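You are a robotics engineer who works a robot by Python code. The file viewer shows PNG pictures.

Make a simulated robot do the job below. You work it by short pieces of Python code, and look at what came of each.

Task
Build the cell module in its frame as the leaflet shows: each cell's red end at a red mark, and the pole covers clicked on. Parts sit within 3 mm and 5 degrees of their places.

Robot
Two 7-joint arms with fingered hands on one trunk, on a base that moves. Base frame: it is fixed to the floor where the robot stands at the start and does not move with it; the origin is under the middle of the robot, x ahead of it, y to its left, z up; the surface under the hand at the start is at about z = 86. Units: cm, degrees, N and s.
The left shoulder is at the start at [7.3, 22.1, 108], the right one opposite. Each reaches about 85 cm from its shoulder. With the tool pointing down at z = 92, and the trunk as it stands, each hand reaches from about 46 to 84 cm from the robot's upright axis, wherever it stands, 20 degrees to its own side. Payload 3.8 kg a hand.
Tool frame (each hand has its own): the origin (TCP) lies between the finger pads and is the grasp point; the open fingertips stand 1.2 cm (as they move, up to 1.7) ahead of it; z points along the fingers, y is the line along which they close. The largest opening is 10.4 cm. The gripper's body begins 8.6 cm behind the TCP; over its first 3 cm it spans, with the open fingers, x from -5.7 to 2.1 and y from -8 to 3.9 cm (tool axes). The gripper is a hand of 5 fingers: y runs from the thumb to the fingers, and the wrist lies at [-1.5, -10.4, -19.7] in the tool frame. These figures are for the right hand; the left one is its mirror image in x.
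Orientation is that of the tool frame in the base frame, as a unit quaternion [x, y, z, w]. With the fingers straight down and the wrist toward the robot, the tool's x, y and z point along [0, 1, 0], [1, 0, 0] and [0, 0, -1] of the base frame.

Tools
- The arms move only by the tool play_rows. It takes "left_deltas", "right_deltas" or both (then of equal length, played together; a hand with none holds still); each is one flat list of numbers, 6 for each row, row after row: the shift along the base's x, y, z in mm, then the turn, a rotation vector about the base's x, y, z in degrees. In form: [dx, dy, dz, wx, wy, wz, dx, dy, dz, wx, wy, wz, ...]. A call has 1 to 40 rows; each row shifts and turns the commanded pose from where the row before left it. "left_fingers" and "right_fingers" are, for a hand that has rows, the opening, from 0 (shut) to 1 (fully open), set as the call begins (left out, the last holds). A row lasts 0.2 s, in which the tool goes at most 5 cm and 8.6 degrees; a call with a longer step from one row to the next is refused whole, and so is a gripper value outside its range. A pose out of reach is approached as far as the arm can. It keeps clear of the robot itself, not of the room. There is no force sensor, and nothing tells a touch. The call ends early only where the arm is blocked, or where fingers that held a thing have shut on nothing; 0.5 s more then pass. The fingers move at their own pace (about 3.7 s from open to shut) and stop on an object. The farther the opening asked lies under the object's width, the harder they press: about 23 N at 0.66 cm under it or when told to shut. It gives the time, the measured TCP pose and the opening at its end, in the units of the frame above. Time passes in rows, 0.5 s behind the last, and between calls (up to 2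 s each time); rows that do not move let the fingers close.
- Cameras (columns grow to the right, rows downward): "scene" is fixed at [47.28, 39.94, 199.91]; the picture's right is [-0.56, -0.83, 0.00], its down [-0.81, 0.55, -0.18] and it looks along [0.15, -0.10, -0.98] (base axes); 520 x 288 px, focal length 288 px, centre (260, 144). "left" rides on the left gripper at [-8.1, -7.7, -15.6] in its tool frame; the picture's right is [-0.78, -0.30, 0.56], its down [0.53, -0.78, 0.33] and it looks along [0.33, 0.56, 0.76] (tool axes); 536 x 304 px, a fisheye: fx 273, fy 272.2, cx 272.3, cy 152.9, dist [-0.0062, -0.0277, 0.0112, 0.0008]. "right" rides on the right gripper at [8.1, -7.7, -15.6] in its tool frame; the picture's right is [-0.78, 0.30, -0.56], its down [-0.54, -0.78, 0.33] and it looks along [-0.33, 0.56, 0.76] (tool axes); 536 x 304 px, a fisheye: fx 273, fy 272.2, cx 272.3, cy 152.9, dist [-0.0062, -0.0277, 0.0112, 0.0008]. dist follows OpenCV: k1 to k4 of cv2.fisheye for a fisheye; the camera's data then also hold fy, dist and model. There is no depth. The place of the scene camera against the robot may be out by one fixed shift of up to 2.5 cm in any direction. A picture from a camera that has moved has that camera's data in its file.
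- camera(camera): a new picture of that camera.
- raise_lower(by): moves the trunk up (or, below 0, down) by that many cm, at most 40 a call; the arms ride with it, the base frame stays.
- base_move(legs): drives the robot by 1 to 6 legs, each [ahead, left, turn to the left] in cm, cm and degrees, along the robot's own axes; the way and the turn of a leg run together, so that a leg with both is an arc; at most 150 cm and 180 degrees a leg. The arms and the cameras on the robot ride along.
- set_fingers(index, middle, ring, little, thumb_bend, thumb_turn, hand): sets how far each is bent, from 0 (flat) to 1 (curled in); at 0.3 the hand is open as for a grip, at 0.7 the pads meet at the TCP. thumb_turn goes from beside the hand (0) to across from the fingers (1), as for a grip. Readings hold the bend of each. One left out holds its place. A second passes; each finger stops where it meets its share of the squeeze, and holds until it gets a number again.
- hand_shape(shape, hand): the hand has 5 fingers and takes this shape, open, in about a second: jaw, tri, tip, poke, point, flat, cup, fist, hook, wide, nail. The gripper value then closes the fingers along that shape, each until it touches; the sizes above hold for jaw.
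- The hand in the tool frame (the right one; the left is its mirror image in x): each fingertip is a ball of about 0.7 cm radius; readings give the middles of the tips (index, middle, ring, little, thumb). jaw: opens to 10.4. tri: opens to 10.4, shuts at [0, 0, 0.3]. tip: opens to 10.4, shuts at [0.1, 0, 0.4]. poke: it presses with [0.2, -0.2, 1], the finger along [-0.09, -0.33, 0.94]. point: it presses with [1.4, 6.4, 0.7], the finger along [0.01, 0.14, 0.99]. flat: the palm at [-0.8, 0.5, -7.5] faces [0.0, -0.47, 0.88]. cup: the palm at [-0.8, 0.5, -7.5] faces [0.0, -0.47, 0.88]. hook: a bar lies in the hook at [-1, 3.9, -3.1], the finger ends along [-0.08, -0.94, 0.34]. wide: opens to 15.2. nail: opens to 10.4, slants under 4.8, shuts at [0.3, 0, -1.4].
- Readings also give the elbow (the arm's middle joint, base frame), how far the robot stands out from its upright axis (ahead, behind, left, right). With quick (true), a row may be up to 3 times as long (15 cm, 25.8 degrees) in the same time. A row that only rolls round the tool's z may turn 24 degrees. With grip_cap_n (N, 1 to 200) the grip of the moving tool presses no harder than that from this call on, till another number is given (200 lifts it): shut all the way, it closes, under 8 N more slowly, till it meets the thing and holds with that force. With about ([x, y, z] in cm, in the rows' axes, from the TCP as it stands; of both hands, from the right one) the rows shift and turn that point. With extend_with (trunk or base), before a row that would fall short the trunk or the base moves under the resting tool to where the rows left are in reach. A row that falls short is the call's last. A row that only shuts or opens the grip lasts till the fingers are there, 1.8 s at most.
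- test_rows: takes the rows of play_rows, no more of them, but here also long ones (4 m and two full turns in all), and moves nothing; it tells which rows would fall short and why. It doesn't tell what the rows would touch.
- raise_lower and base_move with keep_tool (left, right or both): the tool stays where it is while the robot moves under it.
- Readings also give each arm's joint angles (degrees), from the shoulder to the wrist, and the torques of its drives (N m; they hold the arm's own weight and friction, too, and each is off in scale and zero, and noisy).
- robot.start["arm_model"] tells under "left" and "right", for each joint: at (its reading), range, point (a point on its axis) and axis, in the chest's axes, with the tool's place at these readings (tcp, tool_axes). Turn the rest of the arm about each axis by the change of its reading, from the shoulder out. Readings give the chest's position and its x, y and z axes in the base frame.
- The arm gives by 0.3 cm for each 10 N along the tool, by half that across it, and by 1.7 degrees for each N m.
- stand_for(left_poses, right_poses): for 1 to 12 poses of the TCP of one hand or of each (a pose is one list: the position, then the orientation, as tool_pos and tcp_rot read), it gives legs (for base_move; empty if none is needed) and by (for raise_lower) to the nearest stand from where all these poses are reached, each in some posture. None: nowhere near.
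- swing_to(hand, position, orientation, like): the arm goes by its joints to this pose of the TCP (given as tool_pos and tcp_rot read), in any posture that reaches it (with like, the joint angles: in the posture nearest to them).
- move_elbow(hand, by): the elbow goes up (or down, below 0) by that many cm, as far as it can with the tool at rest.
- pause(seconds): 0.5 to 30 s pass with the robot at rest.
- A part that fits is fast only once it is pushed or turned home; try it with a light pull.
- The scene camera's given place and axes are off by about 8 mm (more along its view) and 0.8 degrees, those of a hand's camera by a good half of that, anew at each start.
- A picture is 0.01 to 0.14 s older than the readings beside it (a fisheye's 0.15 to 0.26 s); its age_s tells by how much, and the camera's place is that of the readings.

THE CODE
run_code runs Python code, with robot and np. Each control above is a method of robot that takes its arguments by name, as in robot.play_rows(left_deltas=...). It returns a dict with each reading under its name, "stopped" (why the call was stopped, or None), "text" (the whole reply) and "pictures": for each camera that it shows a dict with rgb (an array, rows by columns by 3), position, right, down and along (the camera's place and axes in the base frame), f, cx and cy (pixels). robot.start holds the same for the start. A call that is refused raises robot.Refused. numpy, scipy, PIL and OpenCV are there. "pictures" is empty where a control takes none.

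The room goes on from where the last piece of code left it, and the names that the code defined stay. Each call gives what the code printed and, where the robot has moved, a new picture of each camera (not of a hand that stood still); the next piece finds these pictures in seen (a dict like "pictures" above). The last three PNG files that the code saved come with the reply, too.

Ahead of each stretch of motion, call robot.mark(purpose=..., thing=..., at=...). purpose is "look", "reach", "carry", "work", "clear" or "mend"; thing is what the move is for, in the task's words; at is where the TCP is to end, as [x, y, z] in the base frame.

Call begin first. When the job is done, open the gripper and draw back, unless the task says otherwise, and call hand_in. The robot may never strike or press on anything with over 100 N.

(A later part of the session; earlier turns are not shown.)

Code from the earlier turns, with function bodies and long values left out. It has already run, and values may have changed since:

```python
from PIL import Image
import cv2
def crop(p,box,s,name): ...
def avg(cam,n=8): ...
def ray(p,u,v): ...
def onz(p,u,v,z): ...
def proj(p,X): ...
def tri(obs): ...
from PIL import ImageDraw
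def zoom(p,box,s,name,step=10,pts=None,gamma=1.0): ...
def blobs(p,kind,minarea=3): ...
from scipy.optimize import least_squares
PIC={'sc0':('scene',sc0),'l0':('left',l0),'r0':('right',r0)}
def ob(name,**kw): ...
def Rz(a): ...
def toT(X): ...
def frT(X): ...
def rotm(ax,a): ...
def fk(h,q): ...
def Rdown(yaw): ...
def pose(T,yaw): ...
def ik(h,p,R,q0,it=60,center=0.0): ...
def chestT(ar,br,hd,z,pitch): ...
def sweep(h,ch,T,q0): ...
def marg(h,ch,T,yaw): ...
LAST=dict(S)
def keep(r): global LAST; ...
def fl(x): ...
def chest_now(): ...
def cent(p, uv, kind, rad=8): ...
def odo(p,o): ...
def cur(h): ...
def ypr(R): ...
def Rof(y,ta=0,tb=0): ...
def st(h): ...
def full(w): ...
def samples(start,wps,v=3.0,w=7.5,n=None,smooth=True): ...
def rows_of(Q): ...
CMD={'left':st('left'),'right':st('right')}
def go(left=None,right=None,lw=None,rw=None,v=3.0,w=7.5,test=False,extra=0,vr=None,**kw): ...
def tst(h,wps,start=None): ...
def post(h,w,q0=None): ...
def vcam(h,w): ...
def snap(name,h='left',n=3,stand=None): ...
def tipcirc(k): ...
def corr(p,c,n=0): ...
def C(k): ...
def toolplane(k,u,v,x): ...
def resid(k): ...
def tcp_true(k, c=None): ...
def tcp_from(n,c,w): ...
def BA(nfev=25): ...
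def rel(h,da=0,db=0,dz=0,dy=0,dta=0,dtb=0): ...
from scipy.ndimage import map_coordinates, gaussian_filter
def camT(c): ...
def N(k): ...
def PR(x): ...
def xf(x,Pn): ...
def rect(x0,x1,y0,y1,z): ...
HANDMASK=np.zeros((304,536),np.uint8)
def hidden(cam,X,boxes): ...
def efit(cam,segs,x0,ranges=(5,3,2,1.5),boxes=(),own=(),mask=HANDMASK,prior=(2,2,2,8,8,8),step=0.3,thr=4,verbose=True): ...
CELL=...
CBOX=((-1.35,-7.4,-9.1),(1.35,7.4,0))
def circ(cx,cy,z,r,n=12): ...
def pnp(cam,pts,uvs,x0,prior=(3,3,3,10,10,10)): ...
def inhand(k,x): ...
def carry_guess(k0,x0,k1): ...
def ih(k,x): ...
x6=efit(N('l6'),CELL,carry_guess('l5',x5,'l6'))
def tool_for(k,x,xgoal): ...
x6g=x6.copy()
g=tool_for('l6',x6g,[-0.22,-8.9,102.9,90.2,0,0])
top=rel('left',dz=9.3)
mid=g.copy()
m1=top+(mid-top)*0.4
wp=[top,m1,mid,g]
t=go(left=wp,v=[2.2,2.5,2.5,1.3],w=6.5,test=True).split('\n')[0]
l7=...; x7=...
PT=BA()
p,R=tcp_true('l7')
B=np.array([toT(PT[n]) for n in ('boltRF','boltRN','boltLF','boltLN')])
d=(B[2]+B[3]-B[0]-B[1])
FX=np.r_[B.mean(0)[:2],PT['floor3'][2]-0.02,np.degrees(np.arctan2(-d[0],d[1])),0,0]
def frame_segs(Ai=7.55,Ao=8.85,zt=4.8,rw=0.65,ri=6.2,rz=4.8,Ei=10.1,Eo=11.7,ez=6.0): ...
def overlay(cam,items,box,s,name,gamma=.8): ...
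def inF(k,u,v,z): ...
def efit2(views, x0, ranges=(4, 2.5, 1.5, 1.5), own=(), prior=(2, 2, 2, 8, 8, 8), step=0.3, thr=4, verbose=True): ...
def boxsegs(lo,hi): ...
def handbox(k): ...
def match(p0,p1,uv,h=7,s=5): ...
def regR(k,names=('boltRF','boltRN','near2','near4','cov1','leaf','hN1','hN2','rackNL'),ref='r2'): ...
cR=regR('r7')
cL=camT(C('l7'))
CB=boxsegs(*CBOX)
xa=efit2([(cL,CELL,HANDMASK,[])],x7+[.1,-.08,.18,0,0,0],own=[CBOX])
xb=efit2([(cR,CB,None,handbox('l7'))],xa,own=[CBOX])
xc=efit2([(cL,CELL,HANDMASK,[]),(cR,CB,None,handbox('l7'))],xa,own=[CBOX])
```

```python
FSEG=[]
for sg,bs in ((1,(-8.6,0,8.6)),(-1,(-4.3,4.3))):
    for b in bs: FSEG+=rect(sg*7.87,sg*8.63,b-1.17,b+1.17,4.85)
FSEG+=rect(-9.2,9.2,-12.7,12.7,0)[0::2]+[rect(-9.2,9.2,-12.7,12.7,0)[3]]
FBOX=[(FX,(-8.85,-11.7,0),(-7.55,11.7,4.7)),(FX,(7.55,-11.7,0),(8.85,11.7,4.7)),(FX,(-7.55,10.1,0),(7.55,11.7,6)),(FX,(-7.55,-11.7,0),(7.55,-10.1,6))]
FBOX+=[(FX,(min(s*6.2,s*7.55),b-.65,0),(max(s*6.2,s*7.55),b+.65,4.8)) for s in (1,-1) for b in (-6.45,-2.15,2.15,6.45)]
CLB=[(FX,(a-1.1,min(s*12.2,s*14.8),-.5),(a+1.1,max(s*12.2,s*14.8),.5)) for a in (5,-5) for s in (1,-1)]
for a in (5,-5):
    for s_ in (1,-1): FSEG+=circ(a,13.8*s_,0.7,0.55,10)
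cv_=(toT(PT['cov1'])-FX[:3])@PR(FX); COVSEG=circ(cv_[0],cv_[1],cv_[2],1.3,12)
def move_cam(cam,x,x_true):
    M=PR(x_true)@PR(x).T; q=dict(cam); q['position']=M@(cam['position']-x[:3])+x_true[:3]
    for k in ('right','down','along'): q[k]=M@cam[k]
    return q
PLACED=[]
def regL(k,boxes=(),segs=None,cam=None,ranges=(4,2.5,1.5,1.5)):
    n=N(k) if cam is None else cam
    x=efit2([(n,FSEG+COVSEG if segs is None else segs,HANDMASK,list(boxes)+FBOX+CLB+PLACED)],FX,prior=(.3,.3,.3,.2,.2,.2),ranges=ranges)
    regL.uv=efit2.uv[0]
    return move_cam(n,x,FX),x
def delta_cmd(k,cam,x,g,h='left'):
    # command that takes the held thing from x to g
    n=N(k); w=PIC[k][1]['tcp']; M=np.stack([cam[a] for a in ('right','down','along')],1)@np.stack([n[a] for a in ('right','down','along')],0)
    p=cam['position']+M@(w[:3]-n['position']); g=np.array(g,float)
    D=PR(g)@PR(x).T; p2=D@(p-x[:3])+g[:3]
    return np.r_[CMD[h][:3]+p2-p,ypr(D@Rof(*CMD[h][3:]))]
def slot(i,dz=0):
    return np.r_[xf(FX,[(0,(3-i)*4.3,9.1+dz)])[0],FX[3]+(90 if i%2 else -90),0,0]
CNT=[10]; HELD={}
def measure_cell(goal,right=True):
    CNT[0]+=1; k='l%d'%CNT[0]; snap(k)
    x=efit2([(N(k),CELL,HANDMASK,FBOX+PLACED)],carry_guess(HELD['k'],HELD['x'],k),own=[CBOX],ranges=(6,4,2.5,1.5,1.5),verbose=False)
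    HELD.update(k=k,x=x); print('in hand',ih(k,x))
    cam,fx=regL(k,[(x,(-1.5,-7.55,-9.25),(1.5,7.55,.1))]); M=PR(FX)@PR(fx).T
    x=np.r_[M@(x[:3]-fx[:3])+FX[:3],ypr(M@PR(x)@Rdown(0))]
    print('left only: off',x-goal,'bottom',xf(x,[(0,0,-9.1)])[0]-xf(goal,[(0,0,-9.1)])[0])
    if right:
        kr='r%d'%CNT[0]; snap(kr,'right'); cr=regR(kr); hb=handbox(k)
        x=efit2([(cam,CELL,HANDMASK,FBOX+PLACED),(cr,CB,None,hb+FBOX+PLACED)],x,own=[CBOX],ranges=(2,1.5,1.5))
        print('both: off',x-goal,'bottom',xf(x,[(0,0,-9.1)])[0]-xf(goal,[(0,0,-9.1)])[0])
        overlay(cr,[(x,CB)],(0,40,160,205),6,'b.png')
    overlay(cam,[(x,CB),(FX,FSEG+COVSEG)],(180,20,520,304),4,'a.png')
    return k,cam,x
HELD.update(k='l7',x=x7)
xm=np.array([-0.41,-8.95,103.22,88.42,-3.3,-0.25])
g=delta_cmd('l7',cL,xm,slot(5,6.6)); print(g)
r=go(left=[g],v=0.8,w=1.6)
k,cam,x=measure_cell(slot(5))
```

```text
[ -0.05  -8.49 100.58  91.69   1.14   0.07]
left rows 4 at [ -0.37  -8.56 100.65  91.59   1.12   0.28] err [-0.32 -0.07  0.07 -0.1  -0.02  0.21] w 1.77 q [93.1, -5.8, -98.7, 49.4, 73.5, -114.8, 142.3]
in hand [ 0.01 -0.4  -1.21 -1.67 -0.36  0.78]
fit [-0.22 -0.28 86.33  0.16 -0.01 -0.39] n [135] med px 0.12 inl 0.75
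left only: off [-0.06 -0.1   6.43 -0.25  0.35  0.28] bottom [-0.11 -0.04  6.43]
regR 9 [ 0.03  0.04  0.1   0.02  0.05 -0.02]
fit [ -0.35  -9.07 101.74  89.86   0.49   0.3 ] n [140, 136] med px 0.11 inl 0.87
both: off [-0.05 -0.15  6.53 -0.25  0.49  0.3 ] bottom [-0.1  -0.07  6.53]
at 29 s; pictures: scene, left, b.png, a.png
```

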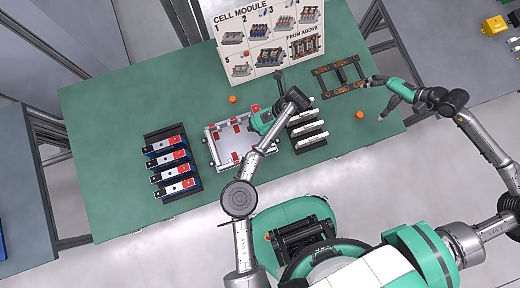

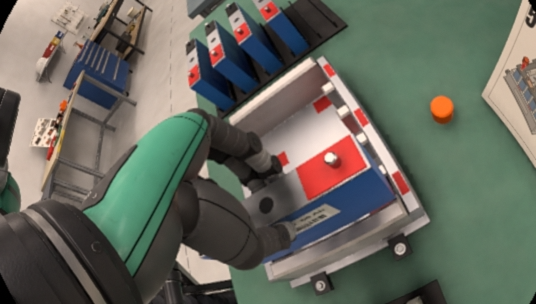

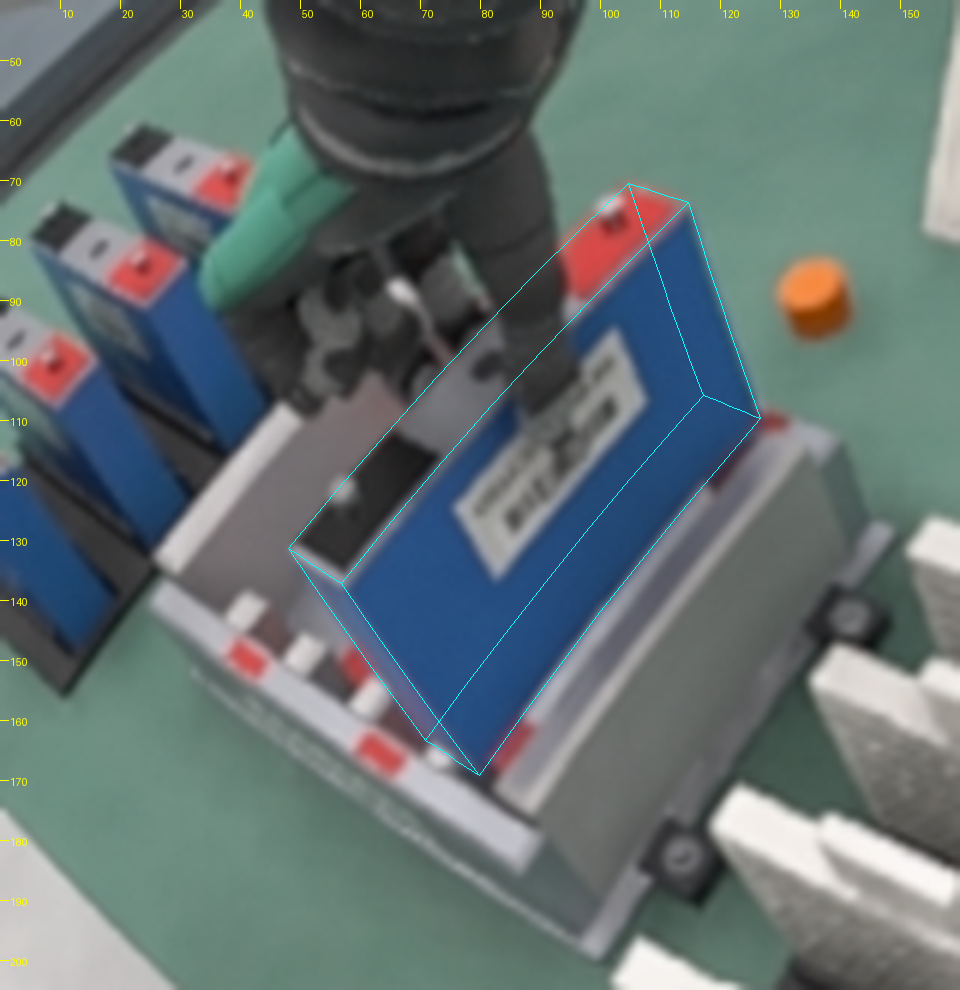

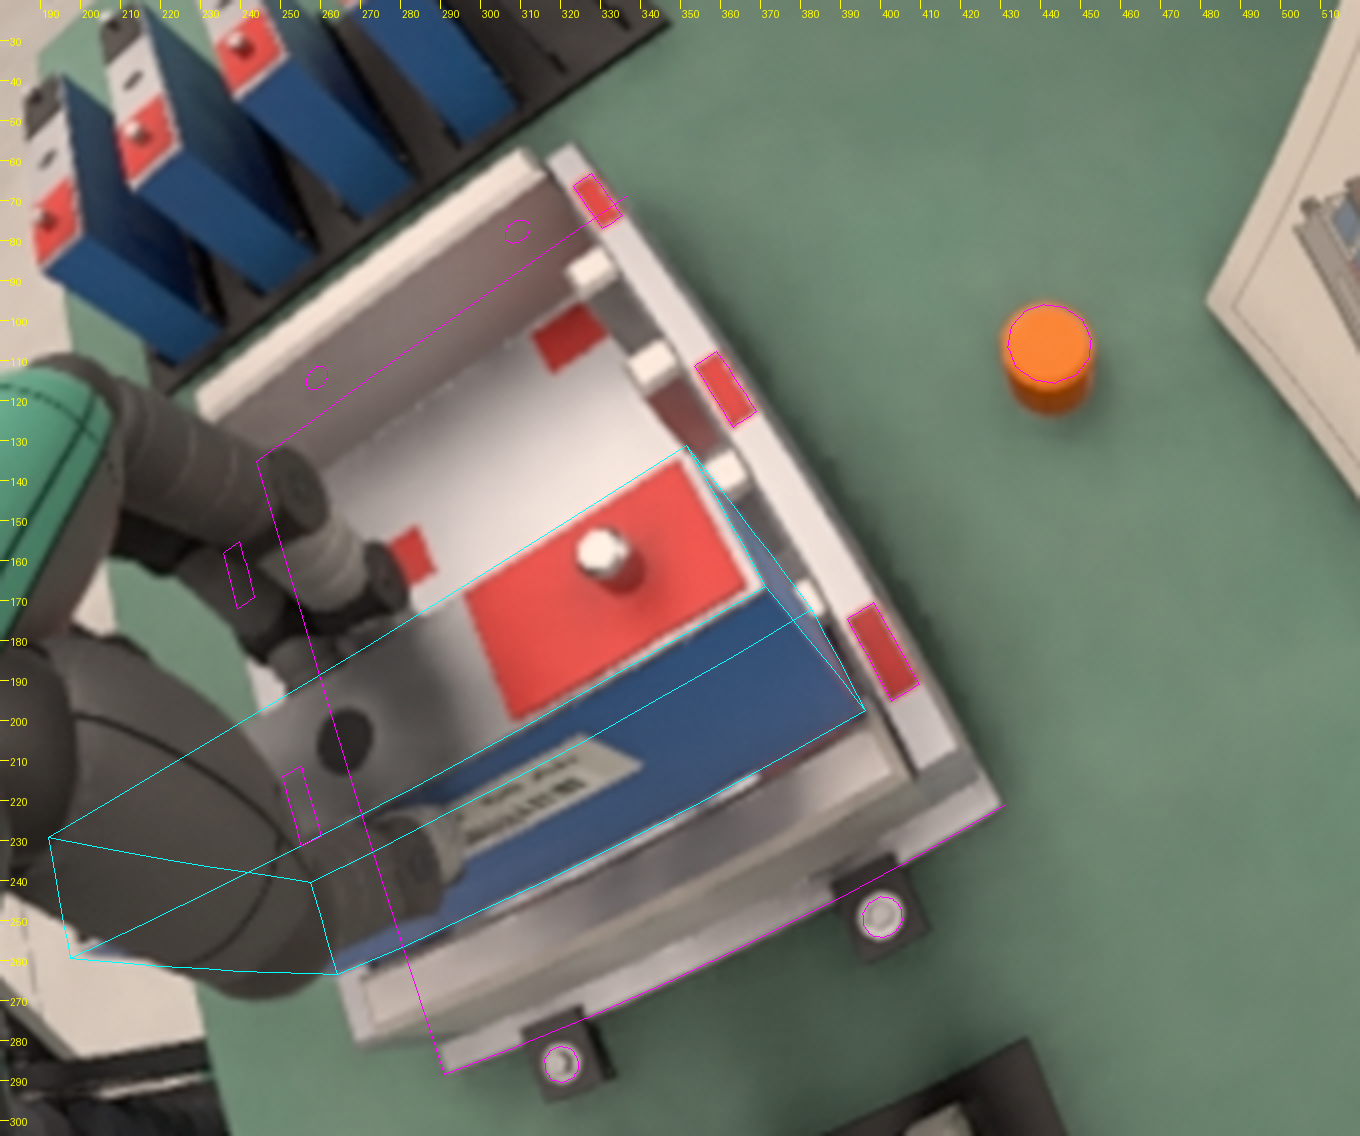

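```python
COVSEG=circ(cv_[0],cv_[1],cv_[2],1.42,16)
g1=delta_cmd(k,cam,x,slot(5,5.6)); g2=delta_cmd(k,cam,x,slot(5,3.8)); g3=delta_cmd(k,cam,x,slot(5,-0.05))
t=go(left=[g1,g2,g3],v=0.8,test=True).split('\n')[0]; print(t)
if t.startswith('every'):
    print(LAST['left_joint torques'])
    r=go(left=[g1,g2],v=0.7); print(r['left_joint torques'])
    if st('left')[2]-CMD['left'][2]<0.3:
        r=go(left=[g3],v=0.9); print(r['left_joint torques'])
    k,cam,x=measure_cell(slot(5))
```

```text
every row is in reach
[24.26, 1.42, 6.63, -0.02, -0.85, -1.34, 0.12]
left rows 5 at [-0.55 -8.49 98.29 92.17  0.37 -0.18] err [-0.56 -0.14  0.44  0.22 -0.28  0.05] w 1.77 q [90.5, -5.2, -99.0, 49.8, 72.3, -112.7, 143.8]
[22.25, 3.03, 5.25, -0.75, -1.49, 0.43, 0.26]
in hand [ 0.01 -0.67 -1.79 -2.31 -4.47 -0.7 ]
fit [-0.35 -0.38 86.27  0.11 -0.22  0.07] n [121] med px 0.11 inl 0.83
left only: off [-0.24 -0.24  4.68 -0.27  1.46 -4.69] bottom [ 0.51 -0.01  4.71]
regR 8 [ 0.03  0.11 -0.07  0.02  0.02 -0.03]
fit [-0.52 -9.17 99.89 89.57  0.72 -5.33] n [61, 49] med px 0.25 inl 0.75
both: off [-0.22 -0.25  4.68 -0.55  0.72 -5.33] bottom [ 0.62 -0.14  4.72]
at 30 s; pictures: scene, left, b.png, a.png
```

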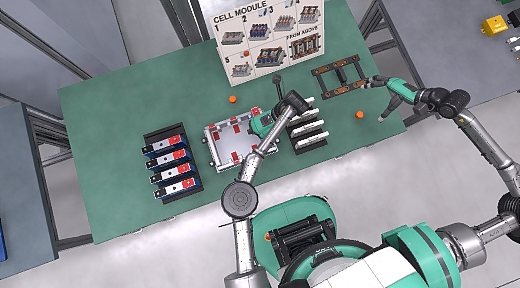

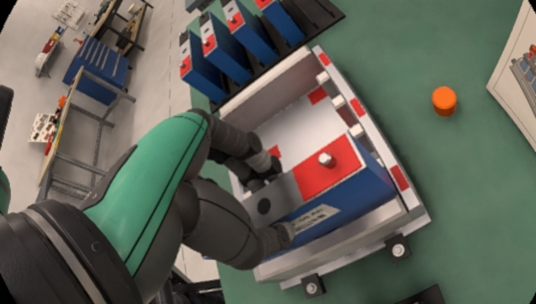

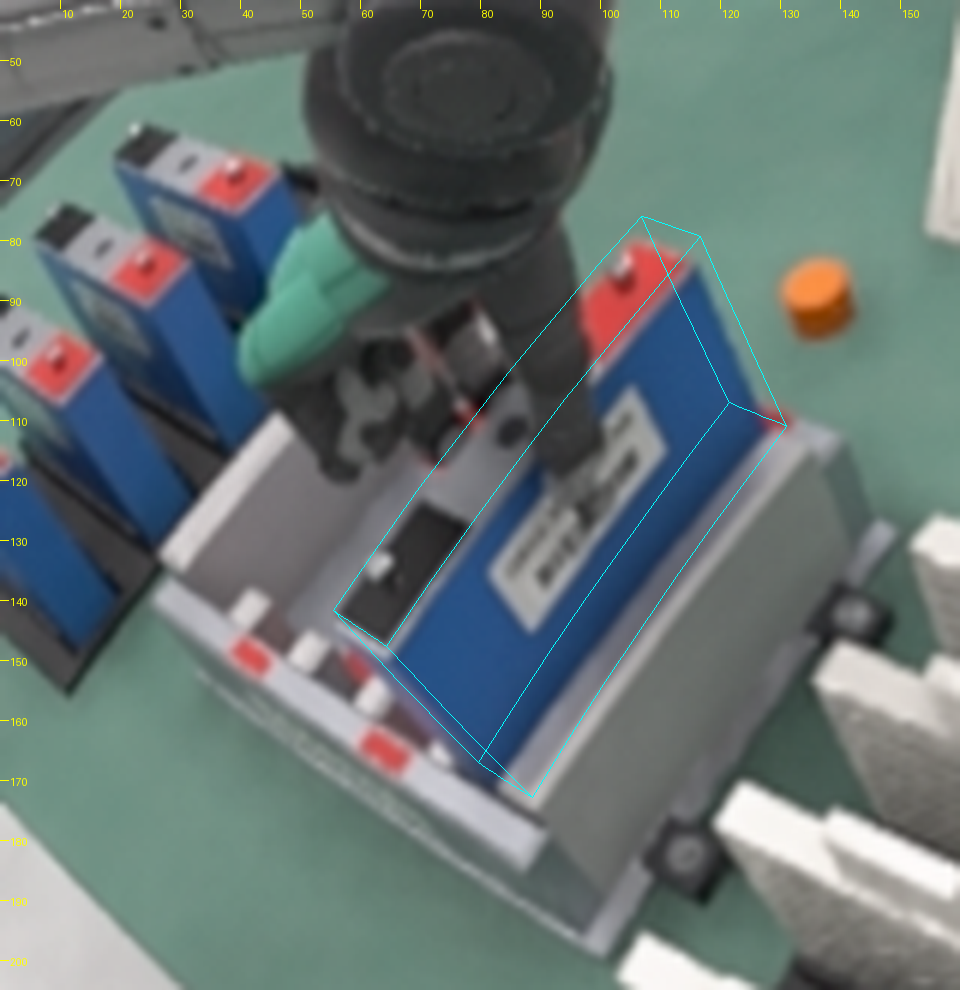

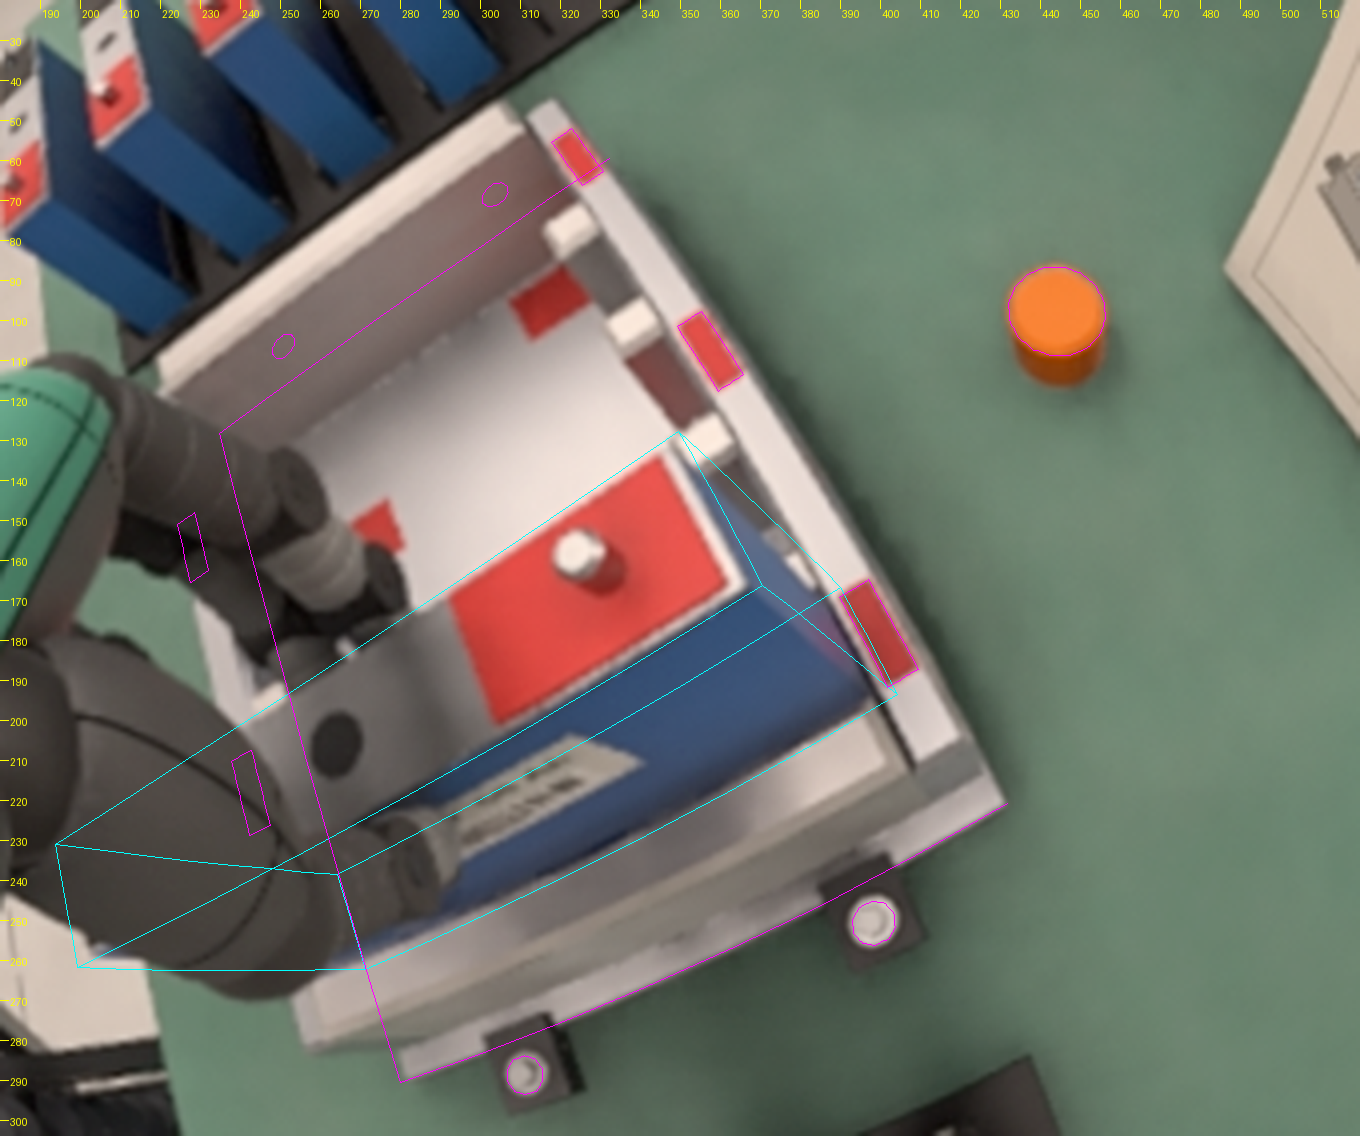

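```python
CPTS=[(0,0,0),(1.25,-3,0),(-1.25,-3,0),(-1.25,-7.2,0),(1.25,-7.2,0),(0,-5.6,1.08)]
x0=pnp(cam,CPTS+[(-1.35,7.4,0)],[(264,205.7),(292,169),(304.5,201.5),(362,164.8),(345,133),(324.4,158),(201.5,257.5)],slot(5,4.3),prior=(1,1,1,3,3,3)); print(x0-slot(5))
cr=regR('r12')
xa=efit2([(cam,CELL,HANDMASK,FBOX)],x0,own=[CBOX],ranges=(2.5,2,1.5,1.5))
xb=efit2([(cr,CB,None,handbox(k)+FBOX)],x0,own=[CBOX],ranges=(2.5,2,1.5,1.5))
xc=efit2([(cam,CELL,HANDMASK,FBOX),(cr,CB,None,handbox(k)+FBOX)],xa,own=[CBOX],ranges=(2,1.5,1.5))
for x in (xa,xb,xc): print(x-slot(5),'corners',((xf(x,[(1.35,-7.4,-9.1),(-1.35,-7.4,-9.1),(1.35,7.4,-9.1),(-1.35,7.4,-9.1)])-FX[:3])@PR(FX)).round(2).tolist())
overlay(cam,[(xc,CB)],(190,120,430,290),5.5,'a.png')
overlay(cr,[(xc,CB)],(40,70,150,195),9,'b.png')
zoom(cr,(40,70,150,195),9,'c.png',gamma=.8)
```

```text
[-0.54  0.31  3.82  0.13 -0.02 -3.59]
regR 8 [ 0.03  0.11 -0.07  0.02  0.02 -0.03]
fit [-0.81 -8.77 99.27 90.24  1.3  -3.55] n [105] med px 0.11 inl 0.95
fit [-0.39 -7.77 97.01 78.44 -2.83 -1.1 ] n [71] med px 0.21 inl 0.73
fit [-0.79 -8.83 99.36 90.2  -0.21 -3.81] n [108, 71] med px 0.21 inl 0.89
[-0.51  0.15  4.06  0.12  1.3  -3.55] corners [[7.43, -6.89, 4.57], [7.44, -9.59, 4.5], [-7.34, -6.91, 3.65], [-7.33, -9.61, 3.59]]
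[ -0.09   1.15   1.8  -11.68  -2.83  -1.1 ] corners [[7.6, -8.08, 1.97], [7.06, -10.72, 2.09], [-6.89, -5.09, 1.54], [-7.43, -7.73, 1.66]]
[-0.49  0.09  4.15  0.09 -0.21 -3.81] corners [[7.5, -7.18, 4.66], [7.5, -9.88, 4.67], [-7.27, -7.21, 3.67], [-7.26, -9.91, 3.68]]
at 30 s; pictures: a.png, b.png, c.png
```

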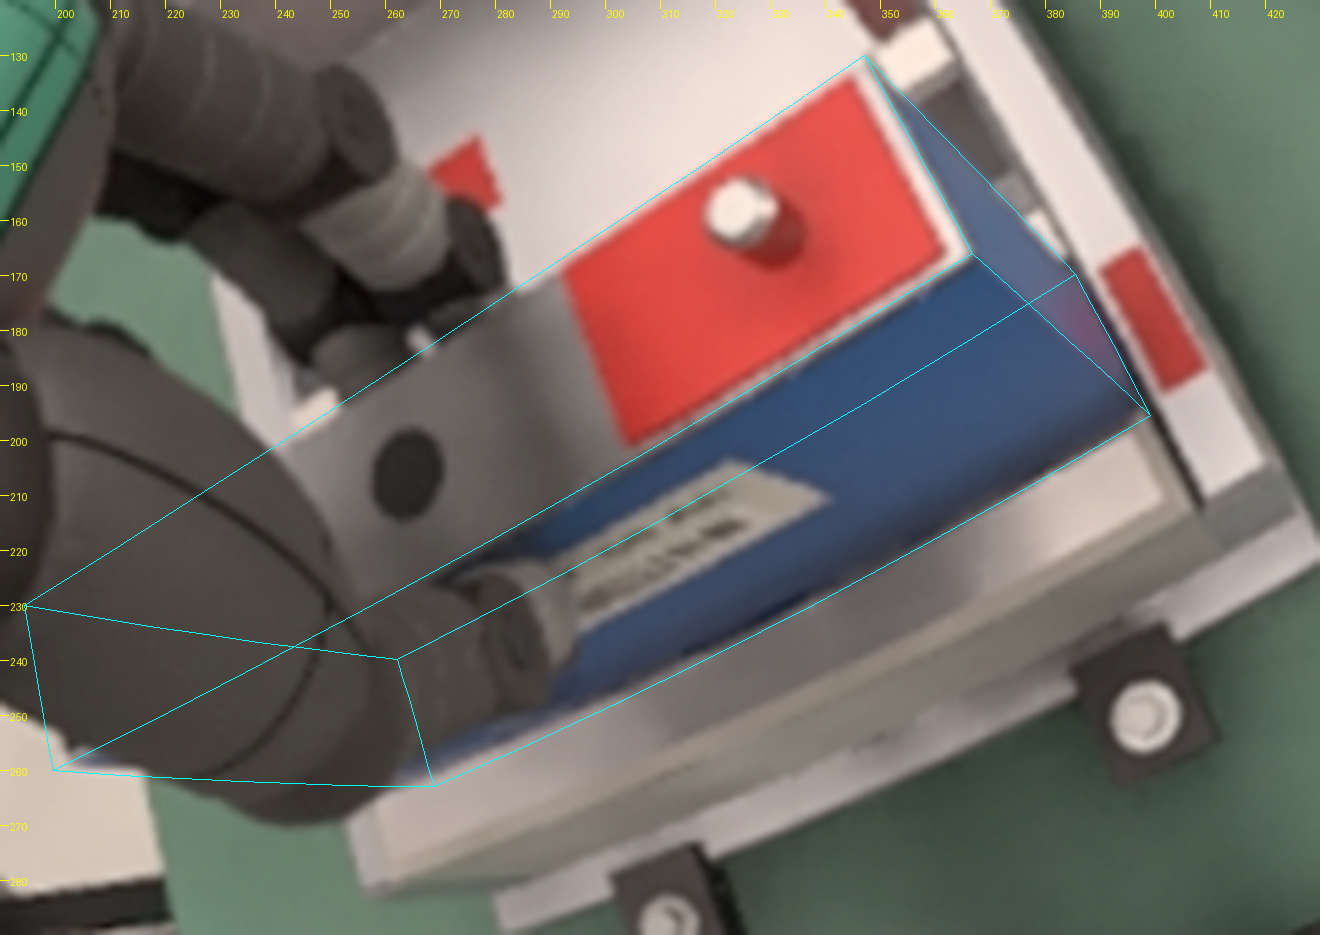

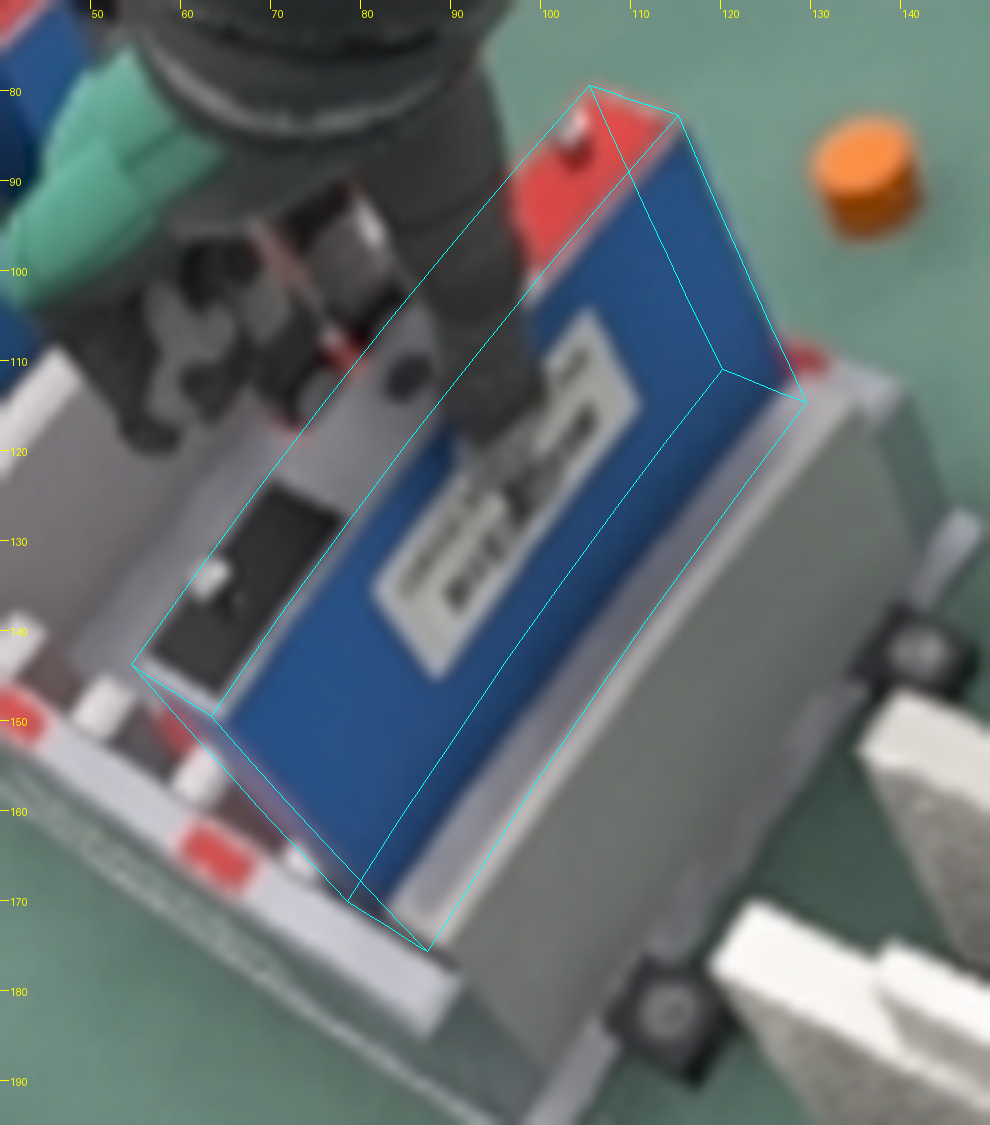

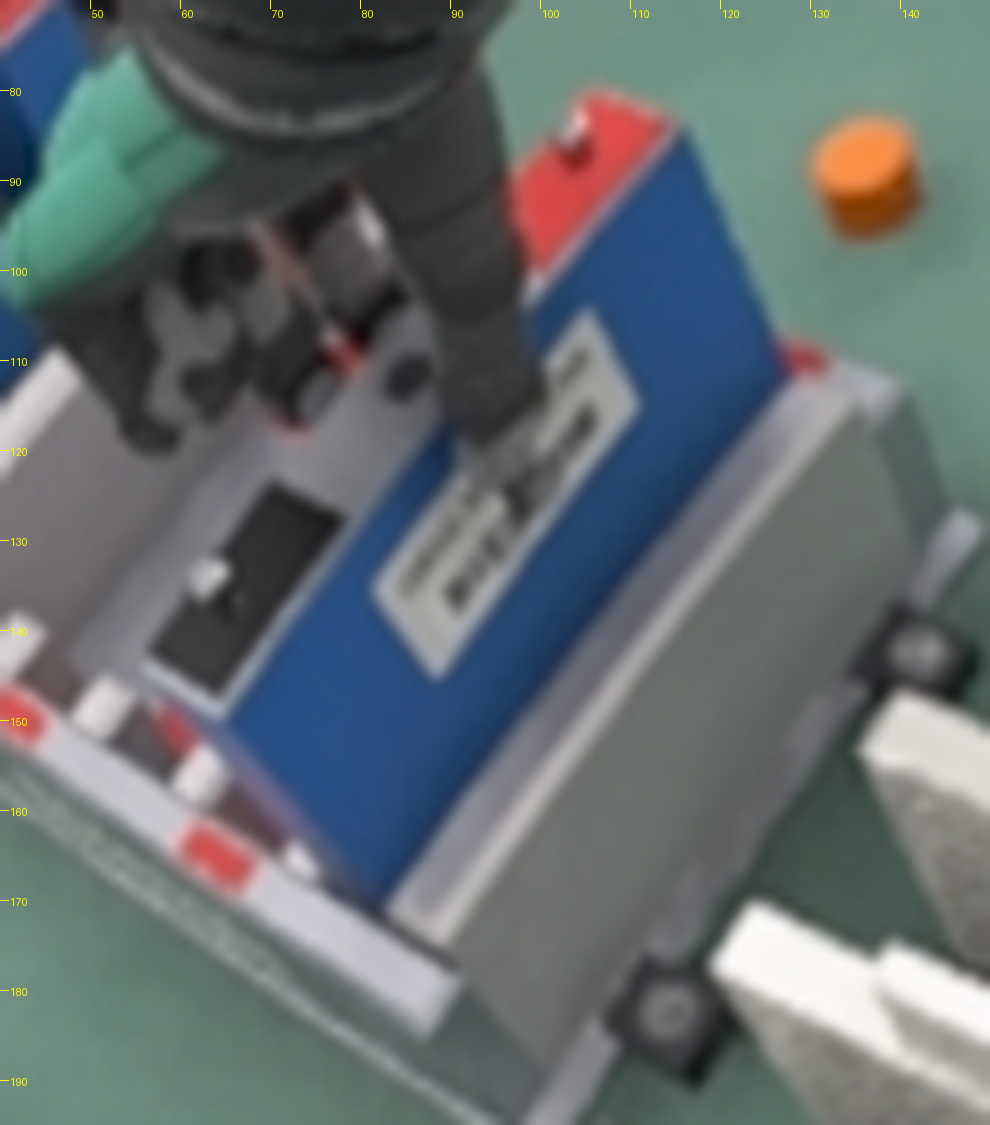

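```python
robot.mark(purpose='mend',thing='cell',at=fl(frT(st('left')[:3]+[0.4,-.1,-1])))
w1=rel('left',-0.24,-0.07,0.5); w2=rel('left',-0.47,-0.2,0.5,-0.1)
w3=rel('left',-0.47+0.5,-0.2,-0.1,-0.1,0,3.4); w4=rel('left',0.12,-0.18,-0.7,-0.1,0,3.4)
t=go(left=[w1,w2,w3,w4],v=0.4,w=1.5,test=True).split('\n')[0]; print(t)
def fit_cell(cam,x0,boxes):
    best=None
    for dx in ([0]*6,[.25,0,0,0,0,2],[-.25,0,0,0,0,-2],[0,.25,0,0,-2,0],[0,-.25,0,0,2,0]):
        x=efit2([(cam,CELL,HANDMASK,boxes)],x0+dx,own=[CBOX],ranges=(3,2.5,1.5,1.5),verbose=False); yield x
def red_init(cam,x0):
    # corners of the held cell's red patch and the vent give the first pose
    a=cam['flt']; m=((a[...,0]-a[...,1]>60)).astype(np.uint8); n,lab=cv2.connectedComponents(m)
    u,v=proj(cam,xf(x0,[(0,-3.9,0)]))[0].astype(int); ys,xs=np.nonzero(lab==lab[v,u]); Pq=np.c_[xs,ys]+.5
    pc=proj(cam,xf(x0,CPTS[1:5])); cs=[]
    for i in range(4):
        e1=pc[i]-pc[i-1]; e2=pc[i]-pc[(i+1)%4]; d=e1/np.linalg.norm(e1)+e2/np.linalg.norm(e2); d/=np.linalg.norm(d); sc_=Pq@d; cs.append(Pq[sc_>sc_.max()-.6].mean(0)+0.9*d)
    ve=cent(cam,proj(cam,xf(x0,[(0,0,0)]))[0],'dark',11)
    return pnp(cam,CPTS[:5],[ve]+cs,x0,prior=(.4,.4,.4,3,3,3))
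LABEL=[]
def measure_cell(goal,right=True,k=None):
    if k is None:
        CNT[0]+=1; k='l%d'%CNT[0]; snap(k)
    x=red_init(N(k),carry_guess(HELD['k'],HELD['x'],k))
    x=efit2([(N(k),CELL+LABEL,HANDMASK,FBOX+PLACED)],x,own=[CBOX],ranges=(2.5,2,1.5,1.5),verbose=False)
    HELD.update(k=k,x=x); print('in hand',ih(k,x))
    cam,fx=regL(k,[(x,(-1.5,-7.55,-9.25),(1.5,7.55,.1))]); M=PR(FX)@PR(fx).T
    x=np.r_[M@(x[:3]-fx[:3])+FX[:3],ypr(M@PR(x)@Rdown(0))]
    print('left only: off',x-goal,'bottom',xf(x,[(0,0,-9.1)])[0]-xf(goal,[(0,0,-9.1)])[0])
    if right:
        kr='r'+k[1:]; snap(kr,'right'); cr=regR(kr); hb=handbox(k)
        x=efit2([(cam,CELL+LABEL,HANDMASK,FBOX+PLACED),(cr,CB+(LABEL if x[3]>0 else LABEL2),None,hb+FBOX+PLACED)],x,own=[CBOX],ranges=(2,1.5,1.5))
        print('both: off',x-goal,'bottom',xf(x,[(0,0,-9.1)])[0]-xf(goal,[(0,0,-9.1)])[0])
        overlay(cr,[(x,CB+LABEL)],(0,40,160,205),6,'b.png')
    overlay(cam,[(x,CB+LABEL),(FX,FSEG+COVSEG)],(180,20,520,304),4,'a.png')
    return k,cam,x
# the label's place on the side face, from the first good two-camera fit
def onface(c,u,v,x):
    R=PR(x); o=R.T@(c['position']-x[:3]); d=R.T@ray(c,u,v); return o+d*(-1.37-o[0])/d[0]
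xq=np.array([-0.45,-8.97,103.27,88.5,-3.43,-0.5])
print([onface(cR,u,v,xq) for u,v in [(71.7,118.5),(79.6,131.3),(106.3,101.3),(100.2,88.4)]],[onface(cL,u,v,xq) for u,v in [(324.7,203),(341.2,211)]])
if t.startswith('every'):
    r=go(left=[w1,w2,w3,w4],v=0.4,w=1.5); print(r['left_joint torques'])
LABEL2=[]; HELD.update(k='l12',x=xc)
k,cam,x=measure_cell(slot(5))
```

```text
every row is in reach
[array([-1.37,  3.46, -1.51]), array([-1.37,  3.49, -4.58]), array([-1.37, -3.63, -4.65]), array([-1.37, -3.6 , -1.62])] [array([-1.37, -3.58, -1.35]), array([-1.37, -3.55, -4.48])]
left rows 7 at [-0.11 -8.67 97.32 91.7   0.42  3.42] err [-0.24 -0.14  0.17 -0.14 -0.23  0.24] w 1.75 q [89.2, -8.7, -99.2, 42.0, 72.2, -112.4, 138.1]
[24.05, 0.59, 5.77, 0.22, -0.64, -1.08, 0.1]
in hand [-0.08 -0.29 -1.   -2.95 -8.42 -4.52]
fit [-0.18 -0.39 86.22  0.05 -0.05 -0.08] n [122] med px 0.11 inl 0.81
left only: off [ 0.22  0.01  2.99 -1.48  5.23 -4.79] bottom [0.98 0.84 3.05]
regR 9 [ 0.    0.    0.04 -0.02  0.04 -0.02]
fit [-0.18 -8.88 98.11 89.85  4.3  -1.24] n [75, 68] med px 0.34 inl 0.77
both: off [ 0.12  0.04  2.9  -0.27  4.3  -1.24] bottom [0.31 0.72 2.93]
at 32 s; pictures: scene, right, left, b.png, a.png
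```

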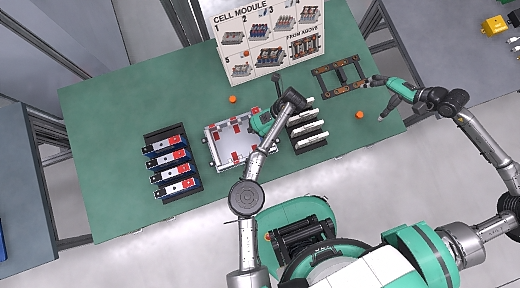

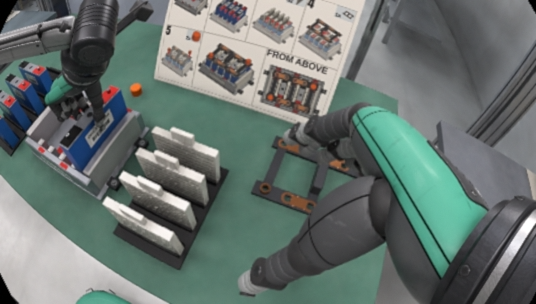

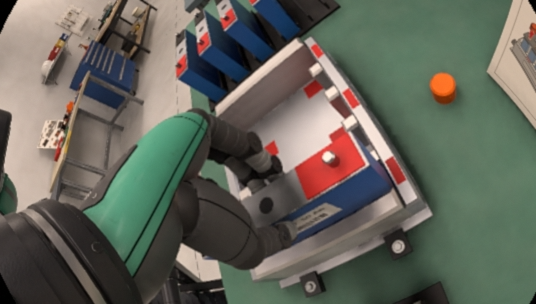

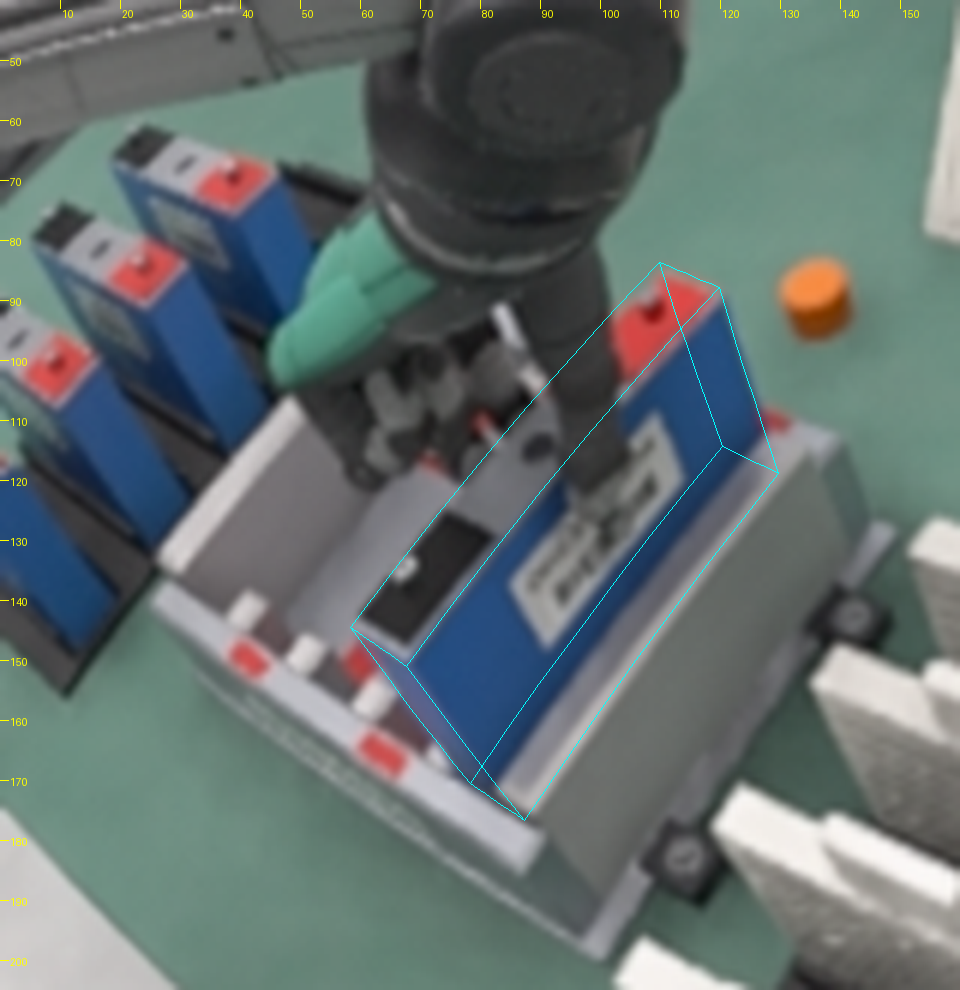

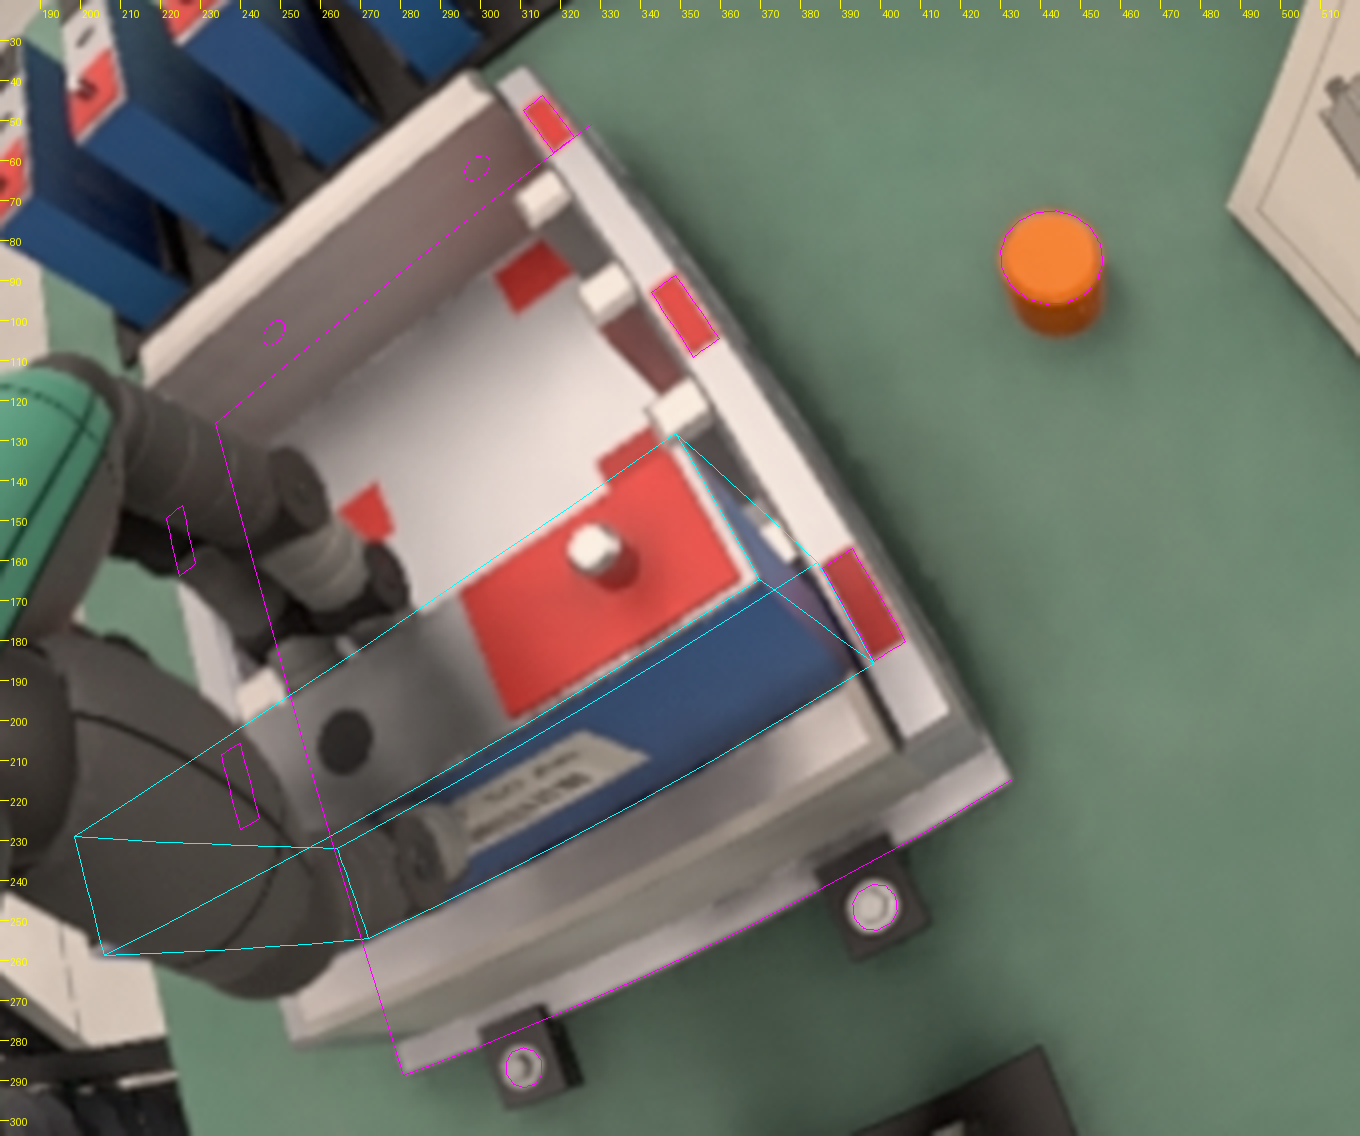

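```python
def lab_(xx):
    c=[(xx,-3.55,-1.45),(xx,3.55,-1.45),(xx,3.55,-4.55),(xx,-3.55,-4.55)]; return [(c[i],c[(i+1)%4]) for i in range(4)]
LABEL=lab_(-1.37); LABEL2=lab_(1.37)
VENT=circ(0,0,0.0,0.5,10)
def escore(cam,segs,x,mask,boxes,own):
    img=gaussian_filter(cam['flt'],(0.5,0.5,0)); Pn=[];D=[]
    for a,b in segs:
        a=np.array(a,float);b=np.array(b,float);L=np.linalg.norm(b-a); m=min(0.22,L*0.35)
        for s in np.linspace(m,L-m,max(1,int(L/.3))): Pn.append(a+(b-a)*s/L);D.append((b-a)/L)
    Pn=np.array(Pn);D=np.array(D); X=xf(x,Pn); uv=proj(cam,X); t=proj(cam,xf(x,Pn+0.05*D))-uv; t/=np.linalg.norm(t,axis=1)[:,None]; n=np.c_[-t[:,1],t[:,0]]
    ui=np.clip(uv,0,[535,303]).astype(int); ok=(mask[ui[:,1],ui[:,0]]==0)&~hidden(cam,X,list(boxes)+[(x,lo,hi) for lo,hi in own])
    g=lambda G:np.stack([map_coordinates(img[...,c],[G[:,1]-.5,G[:,0]-.5],order=1,mode='nearest') for c in range(3)],-1)
    return float((np.linalg.norm(g(uv+.5*n)-g(uv-.5*n),axis=1)*ok).sum())
def fit_cell(cam,x0,boxes):
    S_=rect(-1.25,1.25,-7.2,-3.0,0)+LABEL+VENT; c=[]
    for dx,rg in (([0]*6,(2.5,2,1.5)),([0]*6,(5,3,2,1.5)),([0,0,.3,0,0,0],(3,2,1.5)),([0,0,-.3,0,0,0],(3,2,1.5)),([0,0,0,2,0,0],(3,2,1.5)),([0,0,0,-2,0,0],(3,2,1.5))):
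        x=efit2([(cam,S_,HANDMASK,boxes)],x0+dx,own=[CBOX],ranges=rg,verbose=False,prior=(.5,.5,.5,3,3,3))
        x=efit2([(cam,CELL+LABEL+VENT,HANDMASK,boxes)],x,own=[CBOX],ranges=(2,1.5,1.5),verbose=False,prior=(.5,.5,.5,3,3,3))
        c.append((escore(cam,S_,x,HANDMASK,boxes,[CBOX]),x))
    return max(c,key=lambda t:t[0])[1]
def measure_cell(goal,right=True,k=None):
    if k is None:
        CNT[0]+=1; k='l%d'%CNT[0]; snap(k)
    x=fit_cell(N(k),carry_guess(HELD['k'],HELD['x'],k),FBOX+PLACED)
    HELD.update(k=k,x=x); print('in hand',ih(k,x))
    cam,fx=regL(k,[(x,(-1.5,-7.55,-9.25),(1.5,7.55,.1))]); M=PR(FX)@PR(fx).T
    x=np.r_[M@(x[:3]-fx[:3])+FX[:3],ypr(M@PR(x)@Rdown(0))]
    print('left only: off',x-goal,'bottom',xf(x,[(0,0,-9.1)])[0]-xf(goal,[(0,0,-9.1)])[0])
    if right:
        kr='r'+k[1:]; snap(kr,'right'); cr=regR(kr); hb=handbox(k); measure_cell.cr=cr
        x=efit2([(cam,CELL+LABEL+VENT,HANDMASK,FBOX+PLACED),(cr,CB+(LABEL if x[3]>0 else LABEL2),None,hb+FBOX+PLACED)],x,own=[CBOX],ranges=(2,1.5,1.5))
        print('both: off',x-goal,'bottom',xf(x,[(0,0,-9.1)])[0]-xf(goal,[(0,0,-9.1)])[0])
        overlay(cr,[(x,CB+(LABEL if x[3]>0 else LABEL2))],(0,40,160,205),6,'b.png')
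    overlay(cam,[(x,CB+LABEL+VENT),(FX,FSEG+COVSEG)],(180,20,520,304),4,'a.png')
    return k,cam,x
HELD.update(k='l7',x=x7)
print('earlier, above the slot'); measure_cell(slot(5),False,'l11')
print('now'); k,cam,x=measure_cell(slot(5),True,'l13')
```

```text
earlier, above the slot
in hand [ 0.   -0.42 -1.27 -1.67 -0.24  0.74]
fit [-0.27 -0.27 86.31  0.25  0.03 -0.03] n [131] med px 0.12 inl 0.8
left only: off [-0.12 -0.12  6.51 -0.33  0.35  0.04] bottom [-0.12 -0.07  6.51]
now
in hand [-0.17 -0.66 -1.73 -1.2  -1.27 -1.57]
fit [-0.21 -0.42 86.34  0.03 -0.31  0.23] n [124] med px 0.1 inl 0.86
left only: off [ 0.33 -0.39  3.54  0.43  2.33  1.97] bottom [ 0.02 -0.02  3.55]
regR 9 [ 0.    0.    0.04 -0.02  0.04 -0.02]
fit [-0.21 -9.03 98.21 90.86  0.65  1.16] n [125, 90] med px 0.22 inl 0.87
both: off [ 0.09 -0.11  3.01  0.74  0.65  1.16] bottom [-0.09 -0.01  3.01]
at 32 s; pictures: b.png, a.png
```

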